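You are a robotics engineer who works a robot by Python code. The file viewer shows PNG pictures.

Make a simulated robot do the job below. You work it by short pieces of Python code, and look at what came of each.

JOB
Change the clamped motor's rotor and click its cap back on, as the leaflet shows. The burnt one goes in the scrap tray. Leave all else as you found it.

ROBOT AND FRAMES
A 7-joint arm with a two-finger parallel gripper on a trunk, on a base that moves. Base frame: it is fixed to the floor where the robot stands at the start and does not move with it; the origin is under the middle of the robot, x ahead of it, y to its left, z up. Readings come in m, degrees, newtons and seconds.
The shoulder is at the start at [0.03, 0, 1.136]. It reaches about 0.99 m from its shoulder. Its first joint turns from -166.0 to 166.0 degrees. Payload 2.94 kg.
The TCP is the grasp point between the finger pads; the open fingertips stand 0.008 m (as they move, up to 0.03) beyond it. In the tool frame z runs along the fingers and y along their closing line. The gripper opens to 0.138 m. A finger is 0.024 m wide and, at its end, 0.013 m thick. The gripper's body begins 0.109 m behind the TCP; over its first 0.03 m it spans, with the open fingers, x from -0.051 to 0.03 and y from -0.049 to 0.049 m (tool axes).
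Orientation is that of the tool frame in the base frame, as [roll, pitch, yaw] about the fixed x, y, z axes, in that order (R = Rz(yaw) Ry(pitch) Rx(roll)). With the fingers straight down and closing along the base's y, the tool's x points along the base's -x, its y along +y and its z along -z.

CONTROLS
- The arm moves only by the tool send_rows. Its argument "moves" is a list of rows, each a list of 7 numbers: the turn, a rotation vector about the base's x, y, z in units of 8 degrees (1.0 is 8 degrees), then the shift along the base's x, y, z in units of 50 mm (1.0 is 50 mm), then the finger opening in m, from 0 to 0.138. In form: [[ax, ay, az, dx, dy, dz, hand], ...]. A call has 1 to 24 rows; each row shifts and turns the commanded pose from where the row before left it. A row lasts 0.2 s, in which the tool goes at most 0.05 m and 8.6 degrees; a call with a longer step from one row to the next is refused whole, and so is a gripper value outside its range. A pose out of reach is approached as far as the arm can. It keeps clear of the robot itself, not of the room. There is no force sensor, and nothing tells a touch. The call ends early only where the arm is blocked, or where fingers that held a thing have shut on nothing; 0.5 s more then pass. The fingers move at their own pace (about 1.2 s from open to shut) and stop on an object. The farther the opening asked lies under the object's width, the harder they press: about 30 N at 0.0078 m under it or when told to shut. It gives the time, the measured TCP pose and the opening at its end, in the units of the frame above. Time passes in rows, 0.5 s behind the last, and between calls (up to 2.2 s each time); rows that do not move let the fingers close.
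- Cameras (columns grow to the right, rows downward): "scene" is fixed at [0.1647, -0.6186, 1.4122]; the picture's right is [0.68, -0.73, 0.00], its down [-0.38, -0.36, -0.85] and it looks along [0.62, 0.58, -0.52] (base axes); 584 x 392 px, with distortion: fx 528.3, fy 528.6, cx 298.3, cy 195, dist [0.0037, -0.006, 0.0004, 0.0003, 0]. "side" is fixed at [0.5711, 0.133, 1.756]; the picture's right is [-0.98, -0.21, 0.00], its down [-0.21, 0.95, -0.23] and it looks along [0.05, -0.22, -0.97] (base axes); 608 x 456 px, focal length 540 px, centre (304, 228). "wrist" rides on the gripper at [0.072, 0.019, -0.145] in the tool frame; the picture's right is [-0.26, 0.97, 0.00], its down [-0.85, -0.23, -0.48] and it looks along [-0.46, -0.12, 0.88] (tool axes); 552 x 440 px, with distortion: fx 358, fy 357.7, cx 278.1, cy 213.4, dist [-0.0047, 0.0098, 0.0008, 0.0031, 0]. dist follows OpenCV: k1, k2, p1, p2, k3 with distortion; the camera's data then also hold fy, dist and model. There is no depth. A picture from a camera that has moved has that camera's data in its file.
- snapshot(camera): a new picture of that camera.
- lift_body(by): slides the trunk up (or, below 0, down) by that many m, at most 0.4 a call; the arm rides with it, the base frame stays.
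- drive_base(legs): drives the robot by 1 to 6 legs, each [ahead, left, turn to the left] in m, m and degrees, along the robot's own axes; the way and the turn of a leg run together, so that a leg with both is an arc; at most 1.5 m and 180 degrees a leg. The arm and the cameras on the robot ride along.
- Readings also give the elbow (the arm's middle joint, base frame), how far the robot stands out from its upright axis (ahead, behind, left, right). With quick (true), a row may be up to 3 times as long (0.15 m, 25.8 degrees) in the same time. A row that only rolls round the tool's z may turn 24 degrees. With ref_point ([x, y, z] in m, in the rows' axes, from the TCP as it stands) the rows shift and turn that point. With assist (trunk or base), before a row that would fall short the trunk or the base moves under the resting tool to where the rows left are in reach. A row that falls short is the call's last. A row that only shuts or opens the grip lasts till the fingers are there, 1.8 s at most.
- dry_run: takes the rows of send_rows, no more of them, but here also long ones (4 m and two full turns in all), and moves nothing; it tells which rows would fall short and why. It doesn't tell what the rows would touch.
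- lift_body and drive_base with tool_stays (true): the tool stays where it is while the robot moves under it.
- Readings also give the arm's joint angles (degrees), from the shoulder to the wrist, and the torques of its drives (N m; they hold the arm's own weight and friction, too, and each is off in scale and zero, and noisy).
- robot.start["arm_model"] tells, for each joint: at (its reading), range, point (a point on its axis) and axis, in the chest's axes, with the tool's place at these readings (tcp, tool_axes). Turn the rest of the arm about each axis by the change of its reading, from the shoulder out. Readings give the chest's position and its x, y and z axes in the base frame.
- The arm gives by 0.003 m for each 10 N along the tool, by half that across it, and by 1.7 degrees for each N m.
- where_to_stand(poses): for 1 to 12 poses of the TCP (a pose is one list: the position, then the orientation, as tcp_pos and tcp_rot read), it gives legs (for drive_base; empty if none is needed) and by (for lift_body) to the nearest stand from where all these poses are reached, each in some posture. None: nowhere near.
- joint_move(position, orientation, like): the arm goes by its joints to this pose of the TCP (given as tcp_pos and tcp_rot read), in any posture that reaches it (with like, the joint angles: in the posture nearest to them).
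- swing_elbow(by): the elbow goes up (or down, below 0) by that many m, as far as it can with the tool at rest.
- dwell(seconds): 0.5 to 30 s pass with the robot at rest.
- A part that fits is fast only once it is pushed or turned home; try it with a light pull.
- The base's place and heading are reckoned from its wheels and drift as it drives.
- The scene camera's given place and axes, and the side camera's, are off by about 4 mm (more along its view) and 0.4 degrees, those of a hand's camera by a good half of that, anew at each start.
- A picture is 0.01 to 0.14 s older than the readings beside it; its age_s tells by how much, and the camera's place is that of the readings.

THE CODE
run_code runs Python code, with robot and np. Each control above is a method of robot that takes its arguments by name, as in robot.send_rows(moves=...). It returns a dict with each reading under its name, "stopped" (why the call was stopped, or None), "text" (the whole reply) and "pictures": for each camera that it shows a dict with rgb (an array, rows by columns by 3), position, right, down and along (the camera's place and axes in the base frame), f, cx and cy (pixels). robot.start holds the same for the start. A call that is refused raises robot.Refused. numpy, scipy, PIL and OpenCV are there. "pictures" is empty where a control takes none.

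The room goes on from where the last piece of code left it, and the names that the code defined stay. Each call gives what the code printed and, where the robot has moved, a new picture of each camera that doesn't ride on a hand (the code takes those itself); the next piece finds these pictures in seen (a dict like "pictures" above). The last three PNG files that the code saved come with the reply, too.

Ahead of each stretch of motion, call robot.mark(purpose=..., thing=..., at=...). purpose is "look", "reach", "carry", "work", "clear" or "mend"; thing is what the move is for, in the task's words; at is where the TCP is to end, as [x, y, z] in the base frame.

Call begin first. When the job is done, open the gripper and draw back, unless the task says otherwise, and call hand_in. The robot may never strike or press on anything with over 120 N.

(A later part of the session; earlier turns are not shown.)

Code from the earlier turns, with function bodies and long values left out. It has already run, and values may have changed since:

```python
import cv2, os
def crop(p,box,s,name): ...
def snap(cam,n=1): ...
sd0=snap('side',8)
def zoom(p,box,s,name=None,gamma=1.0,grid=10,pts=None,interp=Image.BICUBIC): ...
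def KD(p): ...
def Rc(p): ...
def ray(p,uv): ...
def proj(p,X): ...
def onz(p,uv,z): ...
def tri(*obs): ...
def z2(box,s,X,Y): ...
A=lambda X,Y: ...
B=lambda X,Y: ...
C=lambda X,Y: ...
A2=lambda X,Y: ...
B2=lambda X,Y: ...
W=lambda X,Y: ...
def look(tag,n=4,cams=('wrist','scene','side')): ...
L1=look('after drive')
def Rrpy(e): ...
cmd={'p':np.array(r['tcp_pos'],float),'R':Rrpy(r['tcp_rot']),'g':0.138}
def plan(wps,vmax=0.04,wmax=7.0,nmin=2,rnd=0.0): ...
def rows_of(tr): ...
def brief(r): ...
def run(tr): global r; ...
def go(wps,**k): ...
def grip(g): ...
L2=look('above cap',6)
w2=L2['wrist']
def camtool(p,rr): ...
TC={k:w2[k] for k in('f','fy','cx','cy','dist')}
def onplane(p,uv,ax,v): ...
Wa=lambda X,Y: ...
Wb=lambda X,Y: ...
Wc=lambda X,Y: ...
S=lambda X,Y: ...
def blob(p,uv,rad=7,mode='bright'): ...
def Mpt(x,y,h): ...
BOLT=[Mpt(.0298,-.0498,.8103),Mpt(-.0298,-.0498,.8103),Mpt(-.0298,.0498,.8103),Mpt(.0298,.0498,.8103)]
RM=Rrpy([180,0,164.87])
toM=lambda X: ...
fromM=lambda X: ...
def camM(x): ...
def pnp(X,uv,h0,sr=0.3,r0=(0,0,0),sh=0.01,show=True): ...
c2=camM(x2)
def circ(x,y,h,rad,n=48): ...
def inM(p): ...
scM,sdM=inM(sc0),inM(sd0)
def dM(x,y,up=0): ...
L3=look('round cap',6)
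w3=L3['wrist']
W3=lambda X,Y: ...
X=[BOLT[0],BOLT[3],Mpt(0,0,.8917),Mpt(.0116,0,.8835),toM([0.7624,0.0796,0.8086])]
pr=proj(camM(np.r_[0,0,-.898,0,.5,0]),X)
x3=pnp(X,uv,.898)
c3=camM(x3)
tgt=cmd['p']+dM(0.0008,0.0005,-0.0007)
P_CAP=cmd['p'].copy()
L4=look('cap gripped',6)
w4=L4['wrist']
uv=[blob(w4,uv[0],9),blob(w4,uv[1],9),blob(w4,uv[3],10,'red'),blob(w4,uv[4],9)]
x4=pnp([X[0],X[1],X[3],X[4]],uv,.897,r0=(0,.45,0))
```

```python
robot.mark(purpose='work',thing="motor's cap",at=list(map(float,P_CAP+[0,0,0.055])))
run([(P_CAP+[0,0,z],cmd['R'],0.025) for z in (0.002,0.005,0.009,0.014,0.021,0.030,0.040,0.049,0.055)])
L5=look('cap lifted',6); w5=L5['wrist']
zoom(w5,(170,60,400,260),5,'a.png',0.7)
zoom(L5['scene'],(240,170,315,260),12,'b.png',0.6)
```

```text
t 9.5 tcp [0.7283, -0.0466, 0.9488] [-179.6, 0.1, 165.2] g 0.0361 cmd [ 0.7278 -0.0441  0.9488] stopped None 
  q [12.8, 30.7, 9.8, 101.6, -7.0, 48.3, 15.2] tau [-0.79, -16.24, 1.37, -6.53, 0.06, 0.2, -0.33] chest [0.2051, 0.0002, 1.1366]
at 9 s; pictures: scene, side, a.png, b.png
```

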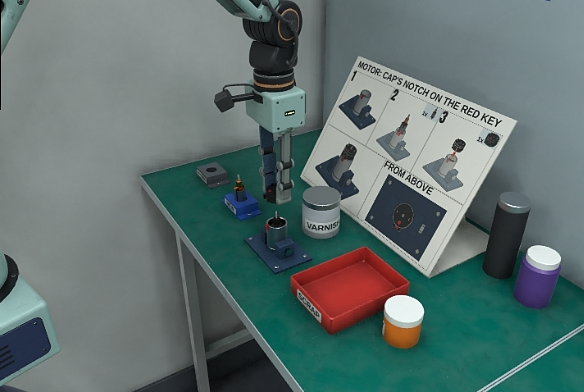

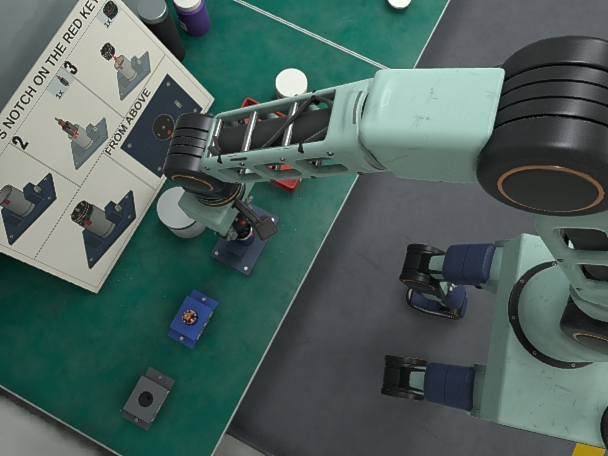

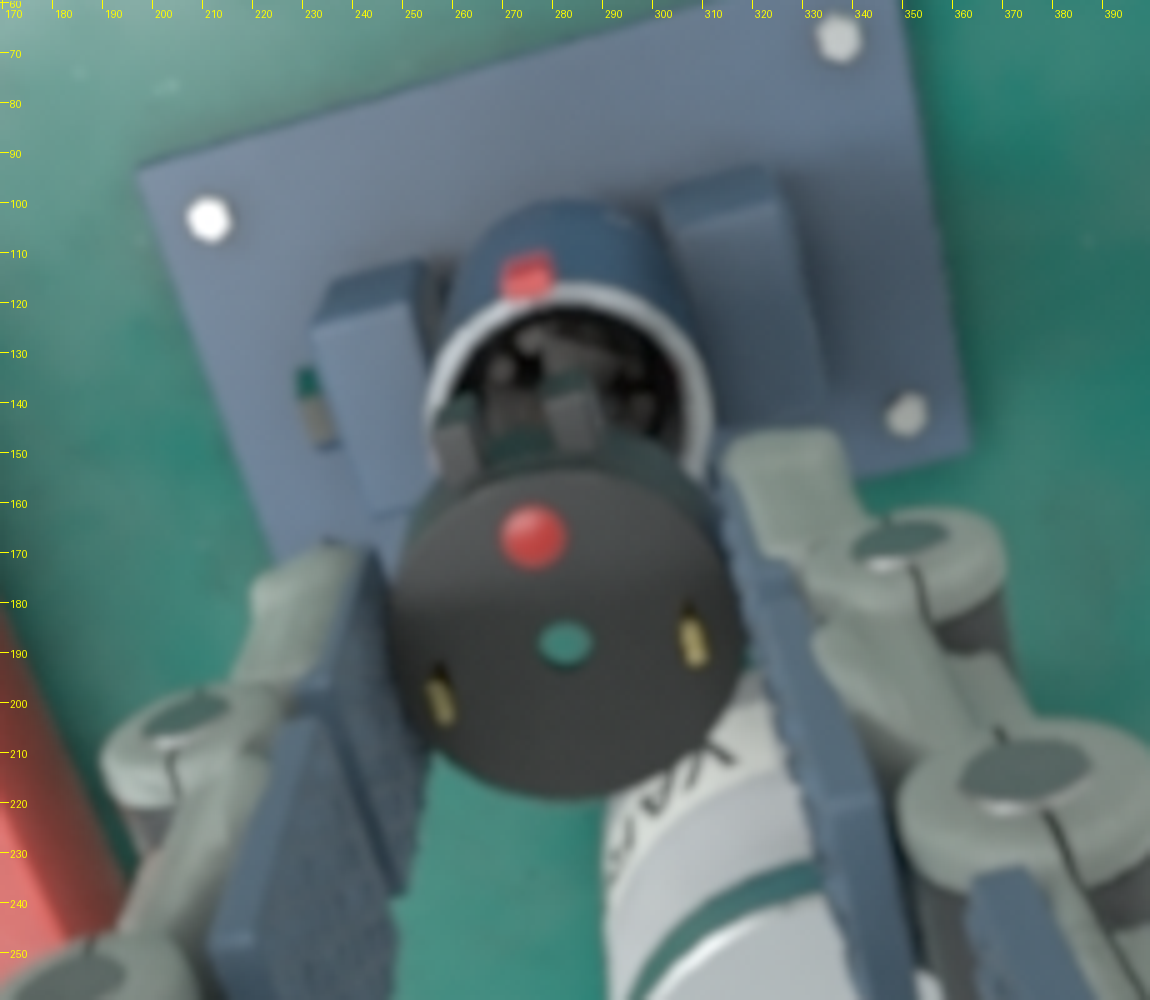

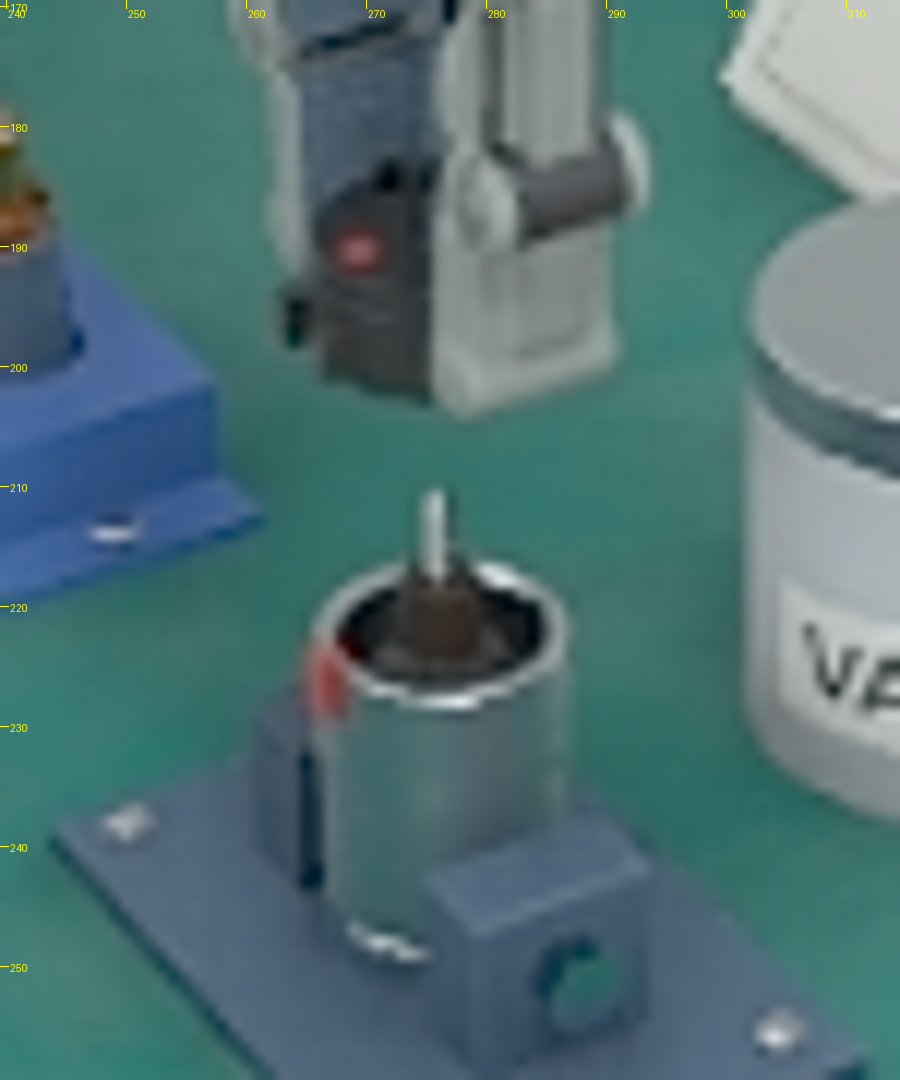

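```python
BB=toM([0.7624,0.0796,0.8086])
def locate(w,x0,idx=(0,1,2,3,4),rad=9):
    XX=np.array(BOLT+[BB])[list(idx)]; pr=proj(camM(np.array(x0,float)),XX)
    uv=[blob(w,blob(w,q,rad),rad) for q in pr]
    return pnp(XX,uv,-x0[2],r0=(0.05,.45,-0.03),sr=0.15),uv
x5,uv5=locate(w5,[-.001,0,-.9513,0,.45,0],(0,2,3,4)); c5=camM(x5)
pts=np.r_[circ(0,0,.883+.055,.018),circ(0,0,.866+.055,.018),circ(0,0,.866,.0193),circ(0,0,.877,.006,16)]
zoom(L5['scene'],(250,178,300,235),18,'a.png',0.6,pts=proj(scM,pts))
# bench height: match the bench's texture between side and wrist pictures
def ortho(p,cam,x0,x1,y0,y1,h,res=0.0005):
    xs=np.arange(x1,x0,-res);ys=np.arange(y0,y1,res); Y,Xg=np.meshgrid(ys,xs)
    u=proj(cam,np.c_[Xg.ravel(),Y.ravel(),-h*np.ones(Y.size)]).reshape(*Y.shape,2).astype(np.float32)
    return cv2.remap(p['fl'].astype(np.float32),u[...,0],u[...,1],cv2.INTER_CUBIC)
def hp(a): a=a.mean(2); return cv2.GaussianBlur(a,(0,0),2)-cv2.GaussianBlur(a,(0,0),8)
for h in np.arange(.797,.811,.001):
    a=hp(ortho(w2,c2,.045,.09,-.09,.12,h)); b=hp(ortho(L2['scene'],scM,.045,.09,-.09,.12,h)); c=hp(ortho(sd0,sdM,.045,.09,-.09,.12,h))
    a2=hp(ortho(L1['scene'],scM,-.2,-.06,.1,.28,h)); c2_=hp(ortho(sd0,sdM,-.2,-.06,.1,.28,h))
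    print(round(h,3),np.corrcoef(a.ravel(),b.ravel())[0,1].round(3),np.corrcoef(c.ravel(),b.ravel())[0,1].round(3),np.corrcoef(a2.ravel(),c2_.ravel())[0,1].round(3))
```

```text
tool in M [-0.0013 -0.0013 -0.9507 -0.0284  0.4582 -0.0372] res [ 0.17 -0.2  -0.52  0.08 -0.    0.48  0.33 -0.36]
0.797 -0.025 0.051 -0.083
0.798 -0.018 0.055 -0.085
0.799 -0.009 0.093 -0.08
0.8 0.007 0.207 -0.066
0.801 0.028 0.402 -0.04
0.802 0.047 0.581 0.0
0.803 0.051 0.631 0.051
0.804 0.039 0.534 0.103
0.805 0.02 0.369 0.149
0.806 0.006 0.23 0.189
0.807 0.0 0.157 0.225
0.808 -0.002 0.14 0.259
0.809 -0.005 0.141 0.288
0.81 -0.011 0.142 0.304
0.811 -0.018 0.146 0.3
at 9 s; pictures: a.png
```

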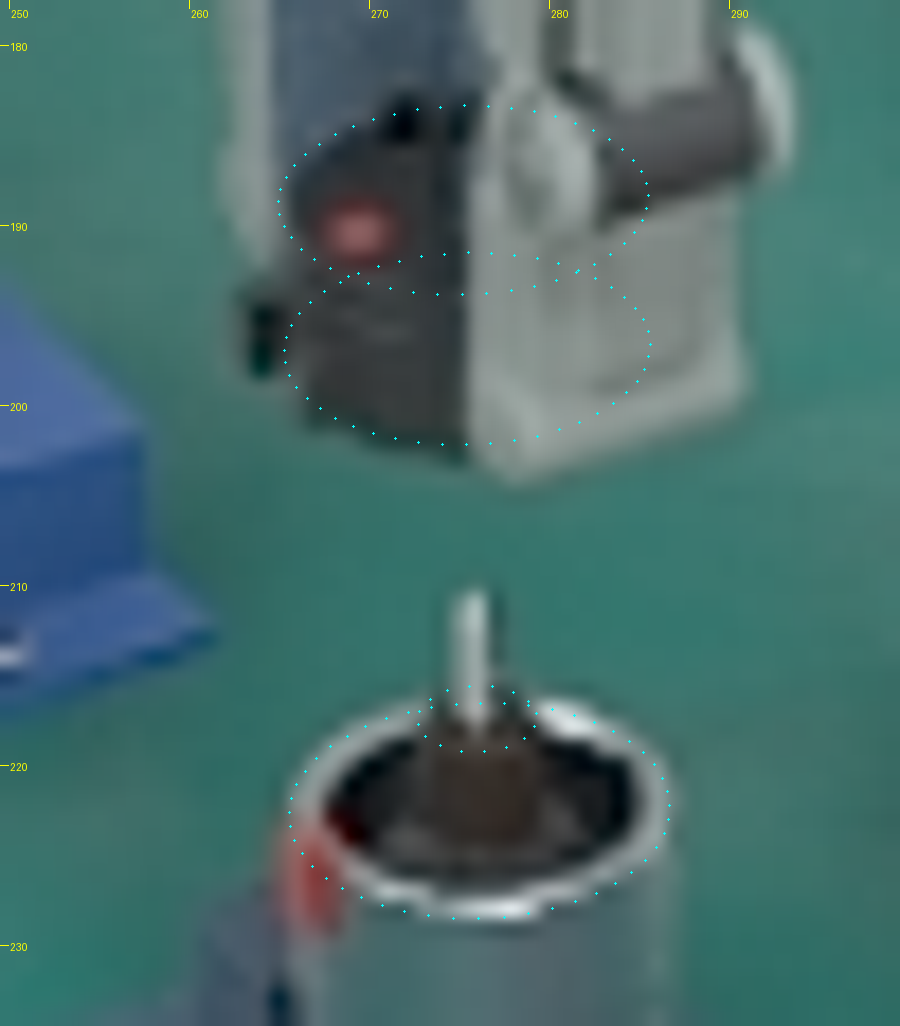

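```python
P_PARK=P_CAP+dM(0.068,0.075,-0.060)
robot.mark(purpose='carry',thing="motor's cap",at=list(map(float,P_PARK)))
path=[(0.010,0.011,0.056),(0.030,0.033,0.052),(0.050,0.055,0.036),(0.063,0.069,0.008),(0.068,0.075,-0.022),(0.068,0.075,-0.042),(0.068,0.075,-0.053),(0.068,0.075,-0.058),(0.068,0.075,-0.060)]
run([(P_CAP+dM(*q),cmd['R'],0.025) for q in path])
L6=look('cap down',6); w6=L6['wrist']
x0=[.067,.0745,-.8363,0,.45,0]
zoom(w6,(0,0,552,440),2,'c.png',0.8,grid=50,pts=proj(camM(np.array(x0)),BOLT+[BB]))
zoom(L6['scene'],(190,205,265,280),12,'b.png',0.6,pts=proj(scM,circ(.068,.0745,.8028,.0162)))
print(blob(w6,(276,167),10,'red'),blob(w5,(276,167),10,'red'))
```

```text
t 11.5 tcp [0.6815, 0.0467, 0.8342] [-179.6, 0.1, 165.2] g 0.0361 cmd [0.6817 0.046  0.8338] stopped None 
  q [1.2, 38.8, 8.8, 112.7, -11.8, 29.4, 30.9] tau [-1.84, -15.76, 1.75, -3.85, 0.04, 0.05, -0.17] chest [0.2048, 0.0001, 1.1365]
[276.1861 166.8277] [276.2156 166.919 ]
at 11 s; pictures: scene, side, c.png, b.png
```

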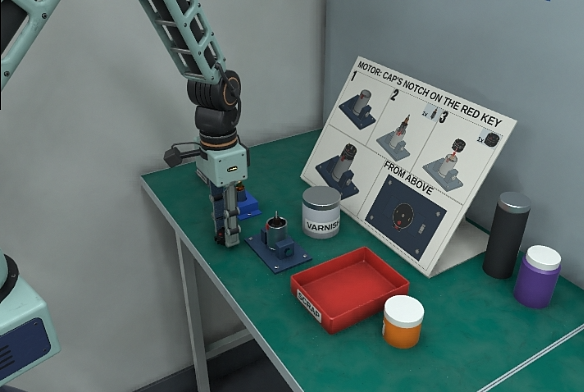

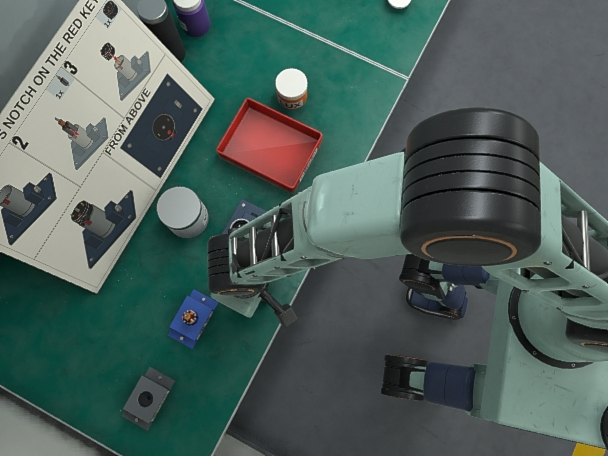

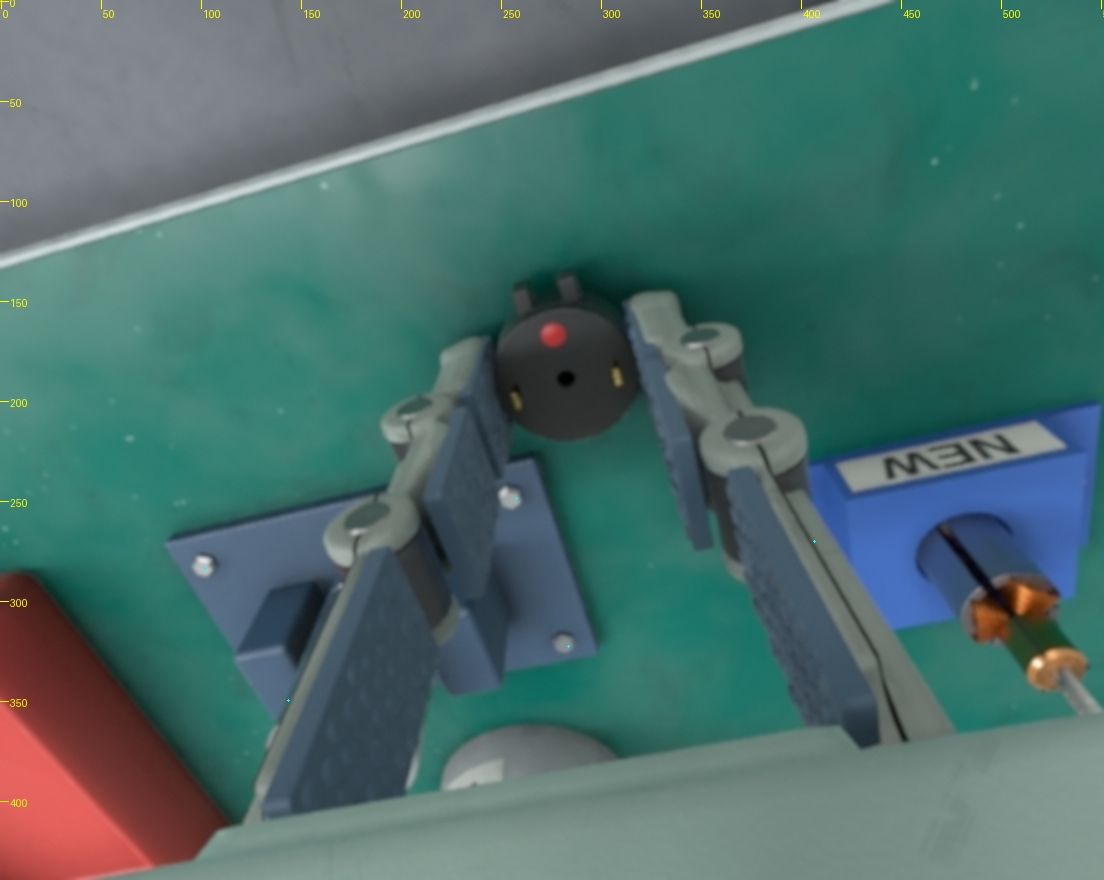

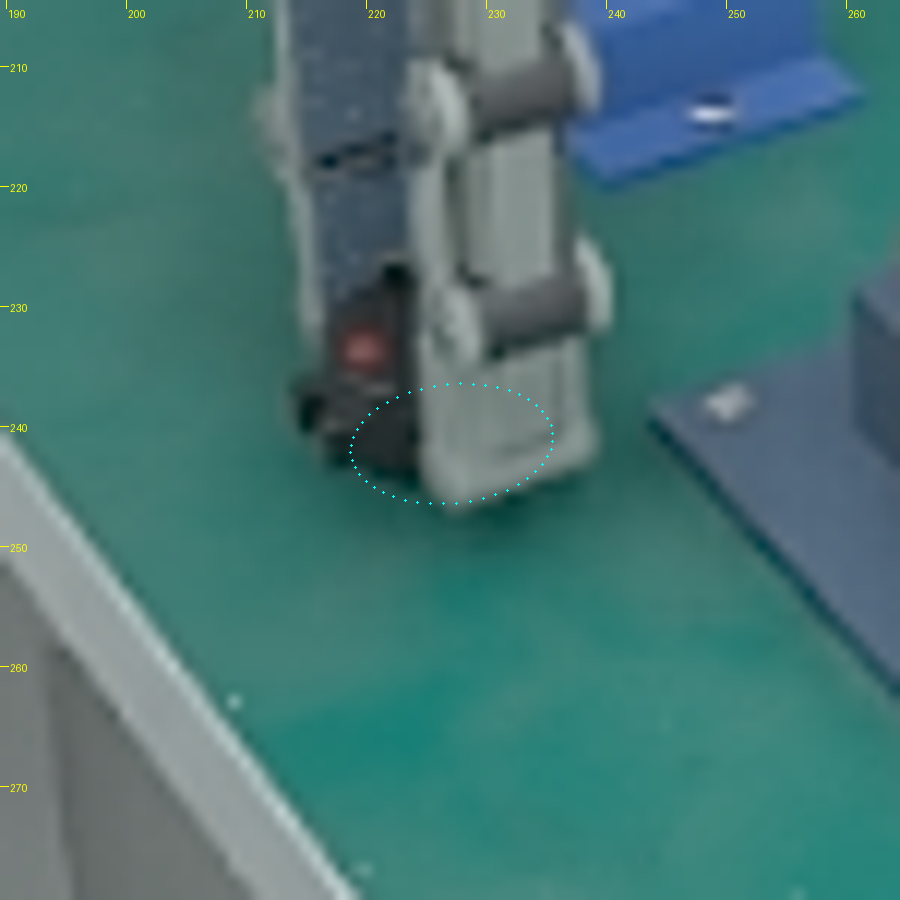

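```python
x6,uv6=locate(w6,[.067,.076,-.8363,0,.45,0],(0,2,3)); c6=camM(x6)
def redc(p,uv,rad=4):
    x0,y0=int(round(uv[0])),int(round(uv[1])); a=p['fl'][y0-rad:y0+rad+1,x0-rad:x0+rad+1]; v=a[...,0]-a[...,1]; v=np.clip(v-.3*v.max(),0,None)
    ys,xs=np.mgrid[-rad:rad+1,-rad:rad+1]; return np.array([x0+(v*xs).sum()/v.sum(),y0+(v*ys).sum()/v.sum()])
print(tri((scM,redc(L6['scene'],(219.5,233.5))),(c6,blob(w6,(276,167),10,'red'))))
print(tri((scM,redc(L5['scene'],(269,190))),(c5,blob(w5,(276,167),10,'red'))))
print(tri((scM,redc(L4['scene'],(270,216))),(camM(x4),blob(w4,(276,167),10,'red'))))
# bench specks seen from wrist, scene and side
for q in [(161.5,92),(466.5,80),(486.5,41.5),(64.5,218.5),(509.5,112),(79,116.5)]:
    u=blob(w6,q,5); Xs=onz(c6,u,-.803); print(u,Xs,proj(scM,Xs),proj(sdM,Xs))
print(tri((c6,blob(w6,(161.5,92),5)),(scM,z2((190,205),12,234,702))))
zoom(w6,(440,235,552,365),8,'a.png',0.7)
```

```text
tool in M [ 0.0675  0.0768 -0.838   0.18    0.4466  0.0441] res [-0.02  0.27 -0.55  0.01  0.51 -0.27]
(array([ 0.0804,  0.0766, -0.8246]), [array([ 0.06, -0.03]), array([-0.04, -0.27])])
(array([ 0.0121, -0.0012, -0.9387]), [array([ 0.09, -0.04]), array([ 0.  , -0.38])])
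(array([ 0.0115, -0.0001, -0.8836]), [array([-0.06,  0.03]), array([0.  , 0.27])])
[161.6807  92.1638] [ 0.1244  0.0303 -0.803 ] [[209.4299 263.3624]] [[297.9474 283.0969]]
[466.8301  80.3638] [ 0.0913  0.1734 -0.803 ] [[196.055  220.4388]] [[242.471  347.8569]]
[486.6708  41.8795] [ 0.1061  0.1824 -0.803 ] [[187.633  220.4932]] [[247.4803 356.6317]]
[ 64.3804 218.7361] [ 0.0736 -0.0536 -0.803 ] [[255.6434 279.4384]] [[294.5376 229.1726]]
[509.677  112.3663] [ 0.0704  0.1934 -0.803 ] [[201.7483 212.8973]] [[226.1595 352.6727]]
[ 79.1507 116.7519] [ 0.1243 -0.015  -0.803 ] [[219.9071 277.1654]] [[309.6376 260.6038]]
(array([ 0.1247,  0.0307, -0.8038]), [array([-0.08, -0.58]), array([ 0.14, -0.05])])
at 11 s; pictures: a.png
```

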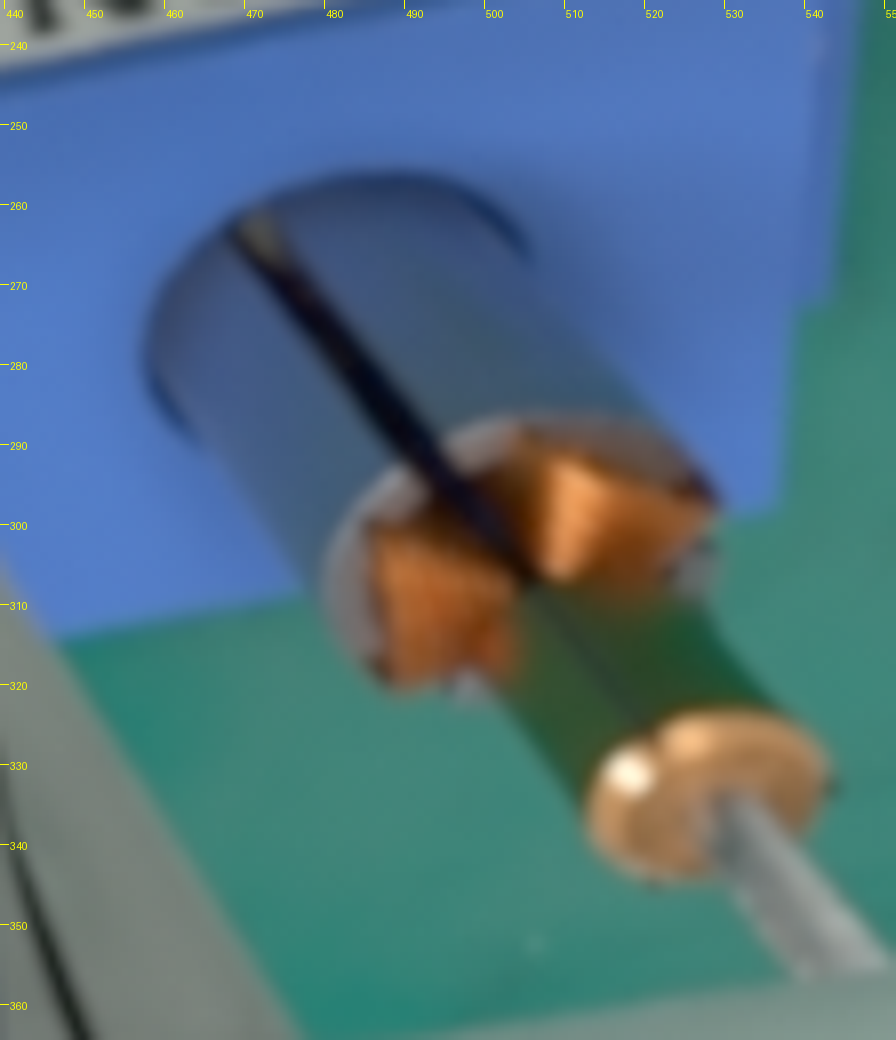

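```python
P_PARK=cmd['p']+[0,0,-0.002]
run([(P_PARK,cmd['R'],0.025),(P_PARK,cmd['R'],0.048)])
L7=look('cap released',6); w7=L7['wrist']
x7,uv7=locate(w7,x6+[0,0,.002,0,0,0],(0,2,3)); c7=camM(x7)
print(blob(w7,(276,167),10,'red'))
print(tri((scM,redc(L7['scene'],(219.5,234))),(c7,blob(w7,(276,167),10,'red'))))
zoom(w7,(170,90,400,270),5,'a.png',0.7)
```

```text
t 12.1 tcp [0.6812, 0.0466, 0.8329] [-179.6, 0.0, 165.2] g 0.0476 cmd [0.6817 0.046  0.8318] stopped None 
  q [1.1, 39.0, 8.8, 112.7, -11.9, 29.2, 31.0] tau [-1.41, -17.12, 1.1, -4.21, -0.07, 0.14, -0.22] chest [0.2049, 0.0003, 1.1364]
tool in M [ 0.0677  0.0771 -0.8357  0.1935  0.447   0.0367] res [-0.02  0.3  -0.57  0.01  0.52 -0.29]
[275.9617 169.1022]
(array([ 0.0805,  0.0768, -0.8247]), [array([ 0.13, -0.08]), array([-0.09, -0.59])])
at 12 s; pictures: scene, side, a.png
```

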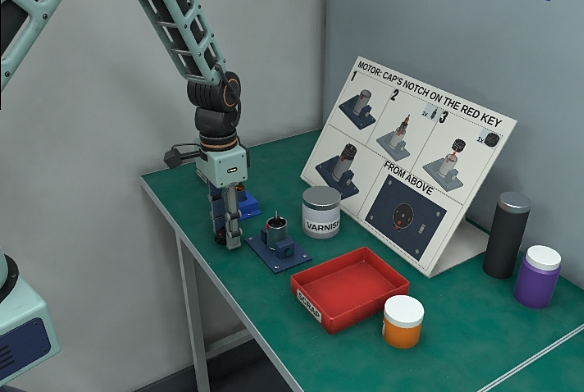

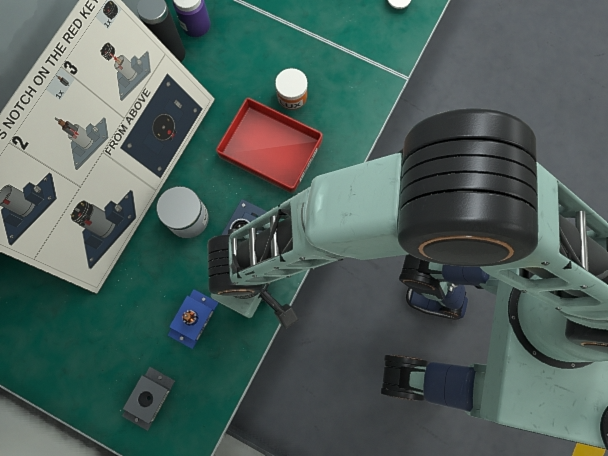

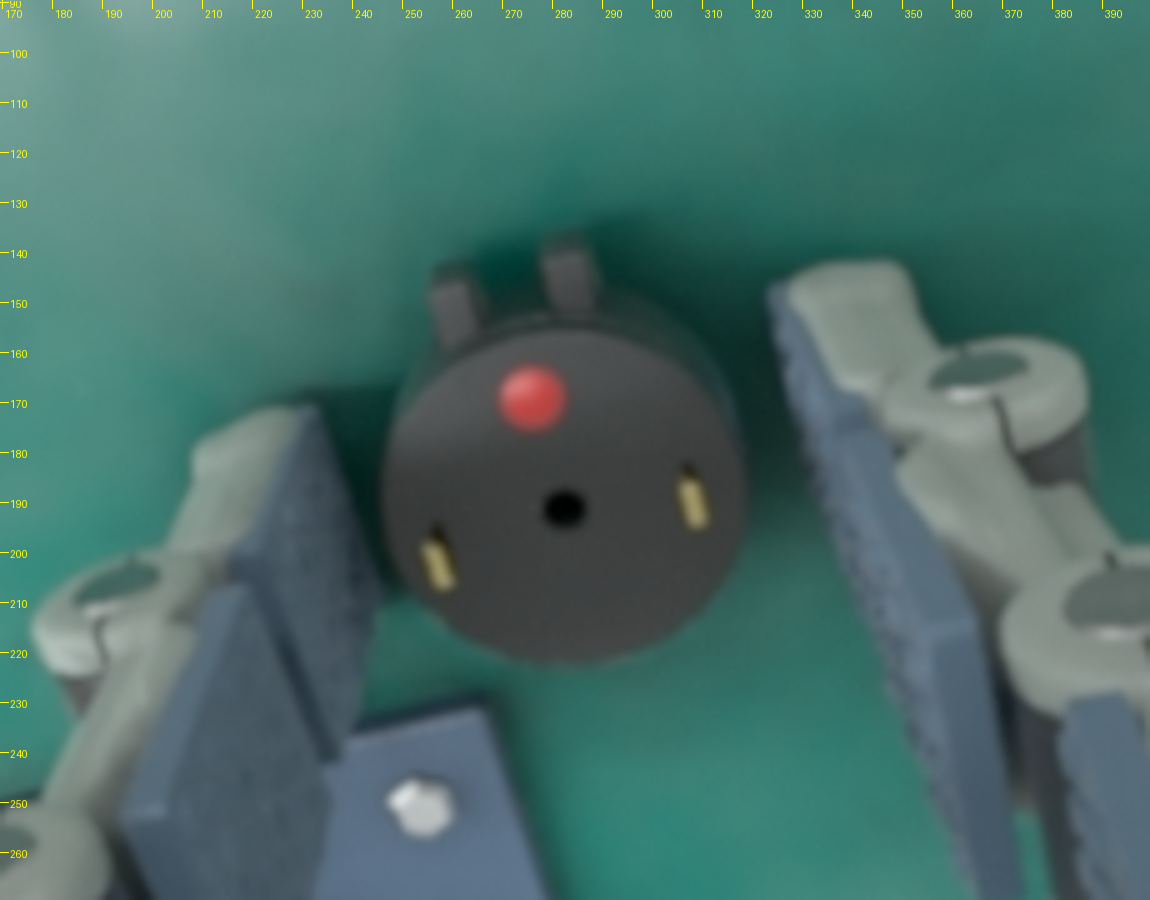

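```python
for nm,uvq in {'56':Wb(459,62),'48':W3(314,410),'36':W3(372,398)}.items(): print(nm,onplane(TC,uvq,0,0.0115))
P_OLD=P_CAP+dM(0.001,0.0003,0.0015)
robot.mark(purpose='clear',thing="motor's cap",at=list(map(float,P_PARK+[0,0,0.05])))
robot.mark(purpose='reach',thing="burnt rotor",at=list(map(float,P_OLD)))
path=[(0.068,0.075,-0.052,.048),(0.068,0.075,-0.028,.048),(0.065,0.071,0.004,.046),(0.050,0.052,0.032,.040),(0.027,0.025,0.044,.034),(0.008,0.006,0.040,.028),(0.001,0.0005,0.028,.028),(0.001,0.0003,0.015,.028),(0.001,0.0003,0.006,.028),(0.001,0.0003,0.0015,.028)]
run([(P_CAP+dM(*q[:3]),cmd['R'],q[3]) for q in path])
L8=look('round old',6); w8=L8['wrist']
x8,uv8=locate(w8,[0,0,-.898,0,.45,0],(0,3,4)); c8=camM(x8)
zoom(w8,(190,90,380,250),6,'a.png',0.6,pts=proj(c8,np.r_[circ(0,0,.866,.0193),circ(0,0,.866,.016),circ(0,0,.8755,.006,16),circ(0,0,.8917,.0015,8)]))
zoom(L8['scene'],(240,185,315,275),12,'b.png',0.7)
```

```text
56 [ 0.0115 -0.0278  0.0258]
48 [ 0.0115 -0.0239  0.0259]
36 [ 0.0115 -0.0175  0.025 ]
t 14.5 tcp [0.7246, -0.0463, 0.8952] [180.0, 0.2, 165.2] g 0.0283 cmd [ 0.7269 -0.0436  0.8953] stopped None 
  q [12.8, 35.9, 9.6, 103.6, -8.6, 41.0, 16.3] tau [-1.27, -16.69, 1.19, -5.71, -0.03, 0.07, -0.23] chest [0.2049, 0.0002, 1.1365]
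tool in M [ 0.0016 -0.0004 -0.8972 -0.0723  0.4262 -0.1216] res [ 0.15 -0.26 -0.43  0.47  0.29 -0.23]
at 15 s; pictures: scene, side, a.png, b.png
```

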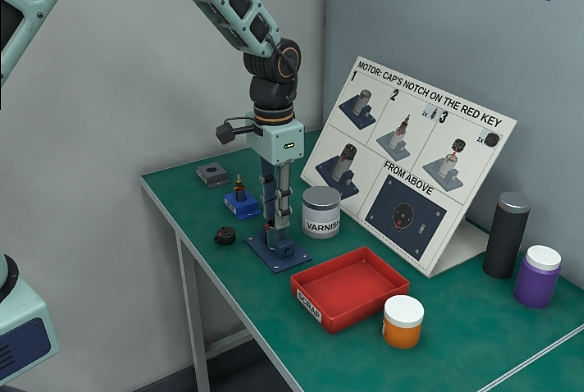

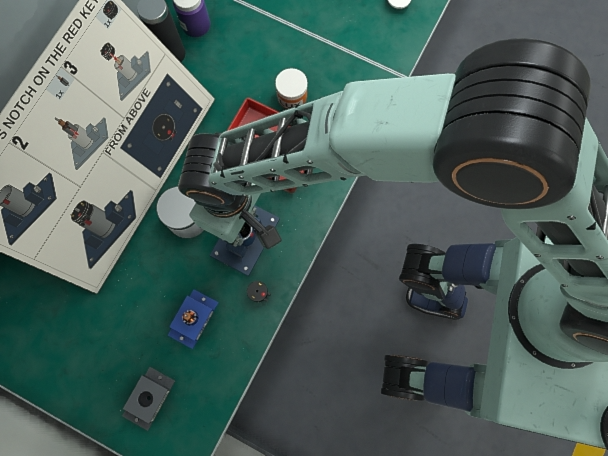

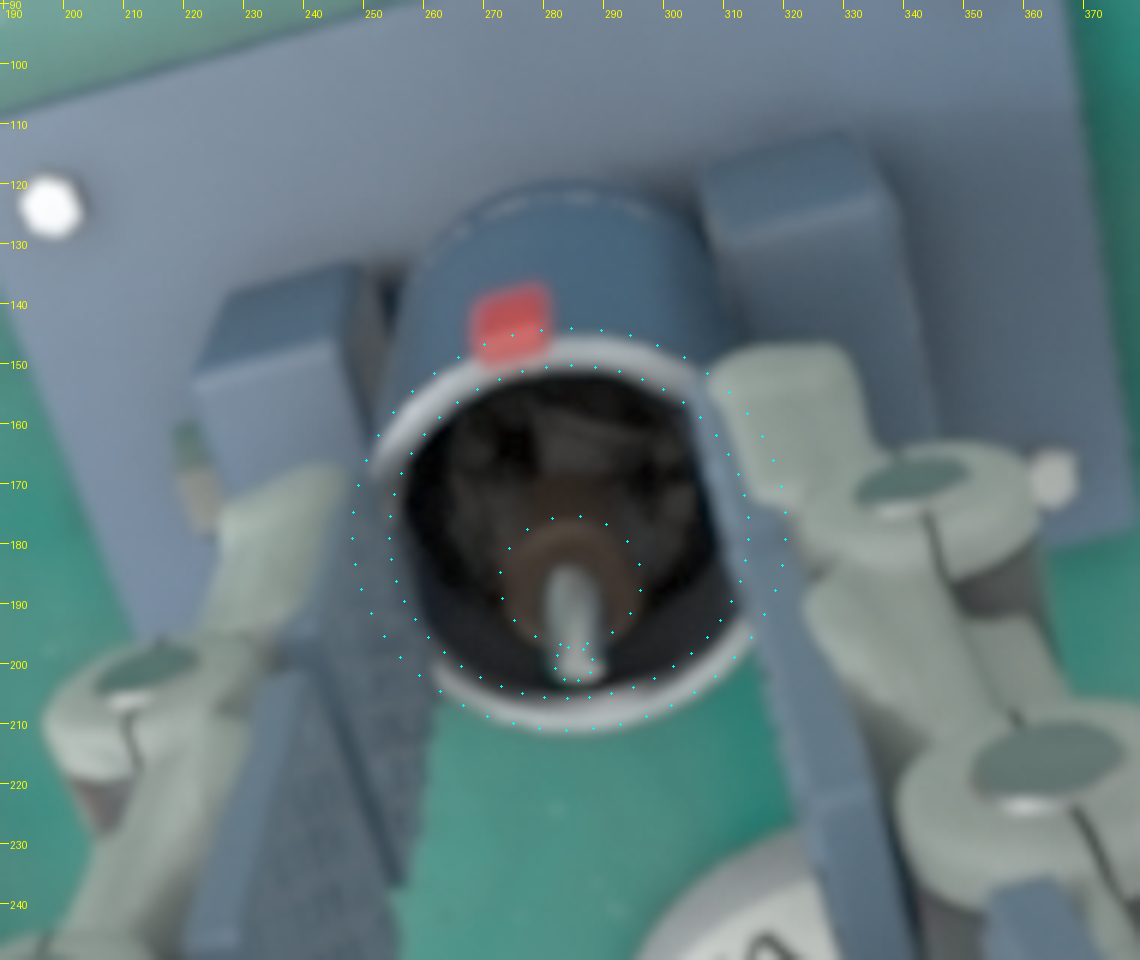

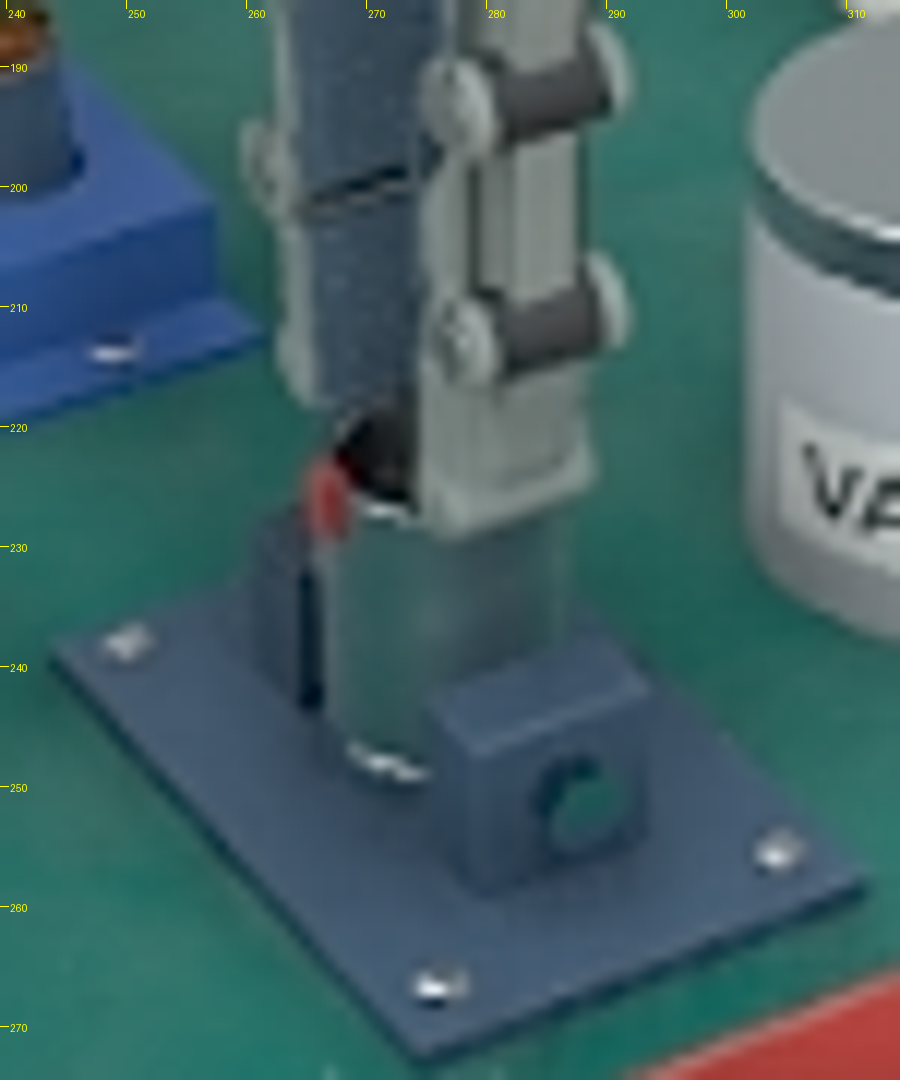

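```python
S8=lambda X,Y:z2((240,185),12,X,Y)
print(onplane(scM,S8(447,540),0,.0136),onplane(scM,S8(322,408),0,.0136))
P_OLD=cmd['p']+dM(-0.0012,0.0004,-0.002)
run([(P_OLD,cmd['R'],0.018),(P_OLD,cmd['R'],0.0),(P_OLD,cmd['R'],0.0)])
L9=look('old gripped',6); w9=L9['wrist']
x9,uv9=locate(w9,[0,0,-.895,0,.45,0],(0,2,3,4)); c9=camM(x9)
zoom(w9,(190,90,380,250),6,'a.png',0.6,pts=proj(c9,np.r_[circ(0,0,.8665,.019),circ(0,0,.877,.006,16),circ(0,0,.8917,.002,8)]))
zoom(L9['scene'],(240,185,315,275),12,'b.png',0.7)
```

```text
[ 0.0136 -0.0262 -0.871 ] [ 0.0136  0.012  -0.8726]
t 15.4 tcp [0.7279, -0.0443, 0.894] [180.0, 0.2, 165.2] g 0.0122 cmd [ 0.7281 -0.0435  0.8933] stopped None 
  q [12.6, 36.3, 9.5, 103.2, -8.6, 41.0, 16.4] tau [-1.08, -17.57, 1.25, -5.35, -0.05, 0.21, -0.29] chest [0.205, 0.0003, 1.1365]
tool in M [-0.0007  0.0006 -0.8957 -0.1946  0.4225 -0.0623] res [ 0.48 -0.16 -0.77  0.17 -0.35  0.25  0.6  -0.25]
at 15 s; pictures: scene, side, a.png, b.png
```

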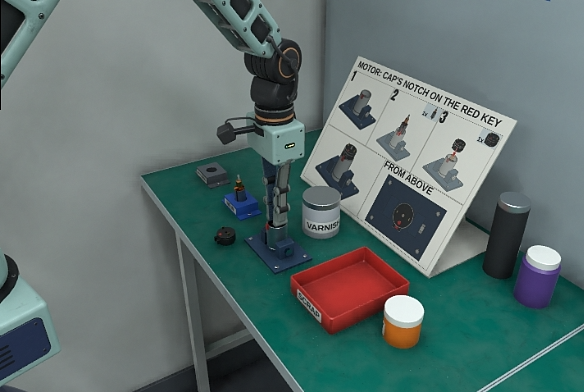

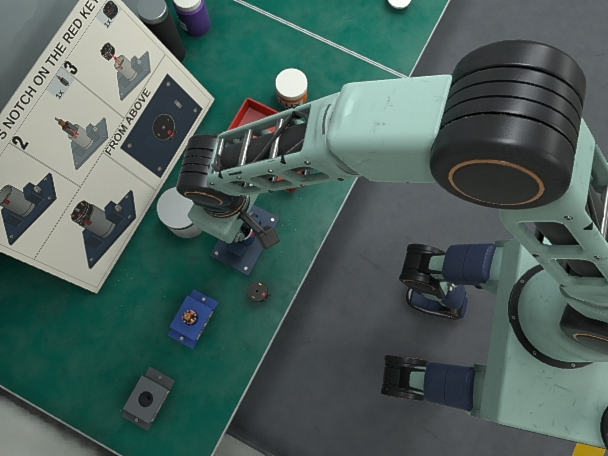

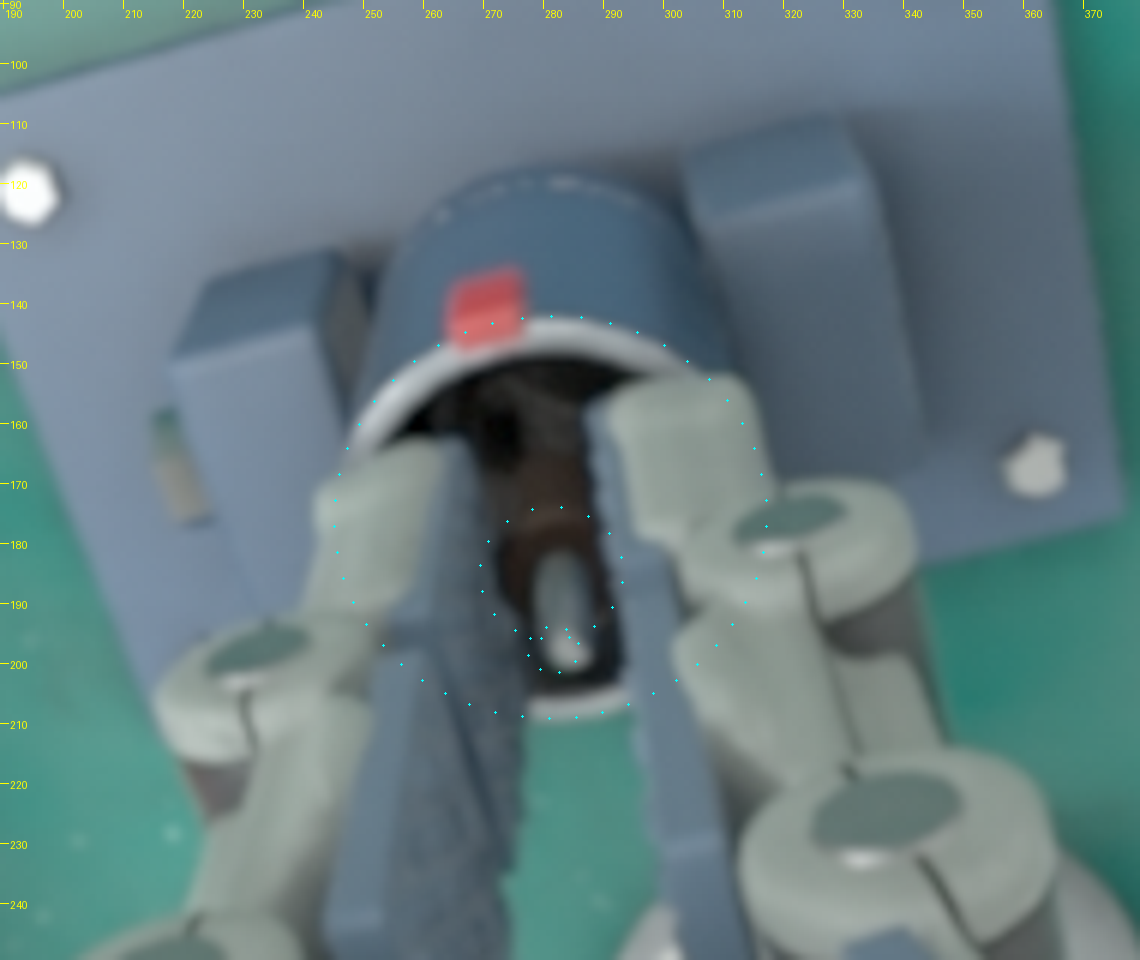

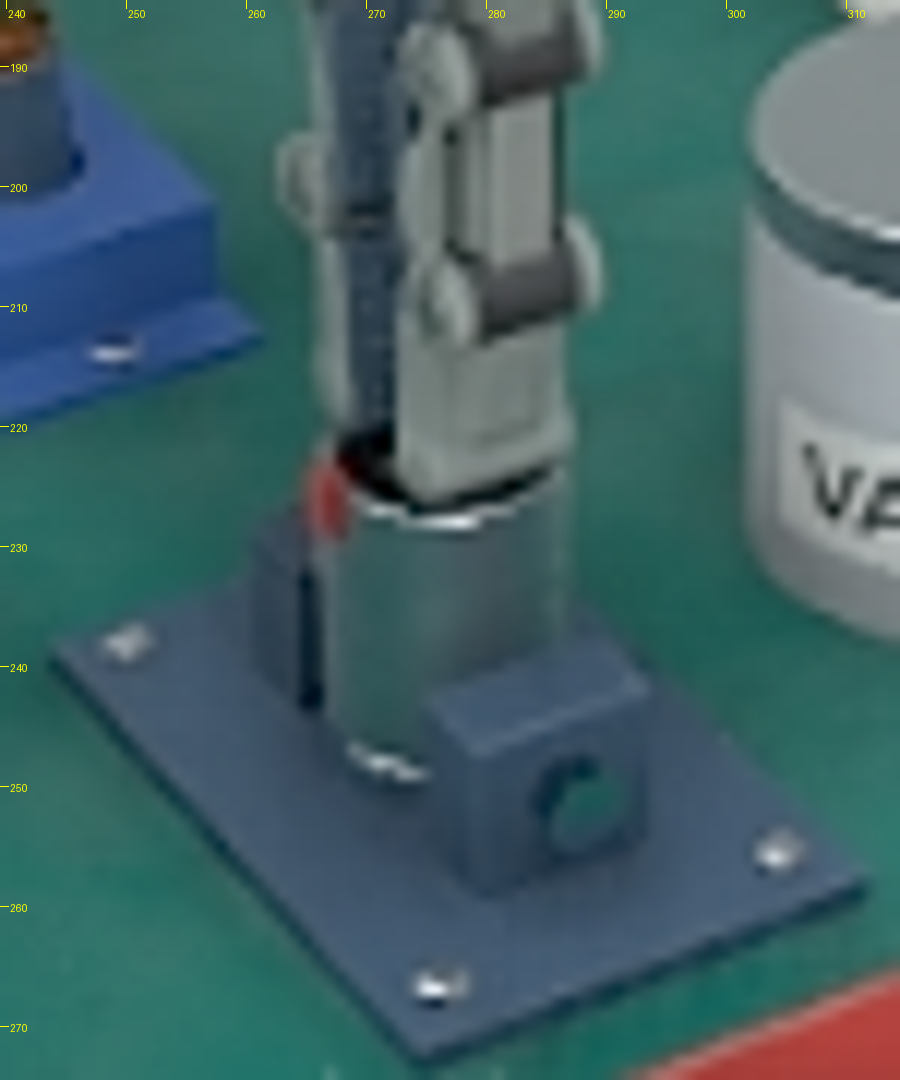

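```python
robot.mark(purpose='work',thing="burnt rotor",at=list(map(float,P_OLD+[0,0,0.082])))
run([(P_OLD+[0,0,z],cmd['R'],0.0) for z in (0.003,0.009,0.018,0.030,0.044,0.058,0.072,0.082)])
L10=look('old lifted',8); w10=L10['wrist']
x10,uv10=locate(w10,[0,0,-.977,0,.45,0],(0,2,3,4),7); c10=camM(x10)
zoom(w10,(190,70,380,230),6,'a.png',0.6)
zoom(L10['scene'],(245,165,310,240),14,'b.png',0.7)
```

```text
t 17.4 tcp [0.7286, -0.0439, 0.9761] [180.0, 0.2, 165.2] g 0.0122 cmd [ 0.7281 -0.0435  0.9753] stopped None 
  q [13.5, 28.2, 10.6, 100.6, -6.4, 51.6, 14.6] tau [-0.87, -16.45, 1.13, -6.69, -0.02, 0.21, -0.3] chest [0.205, 0.0003, 1.1365]
tool in M [-0.0016  0.0003 -0.9777 -0.009   0.4373 -0.0262] res [ 0.21 -0.19 -0.31  0.24 -0.14  0.21  0.23 -0.25]
at 17 s; pictures: scene, side, a.png, b.png
```

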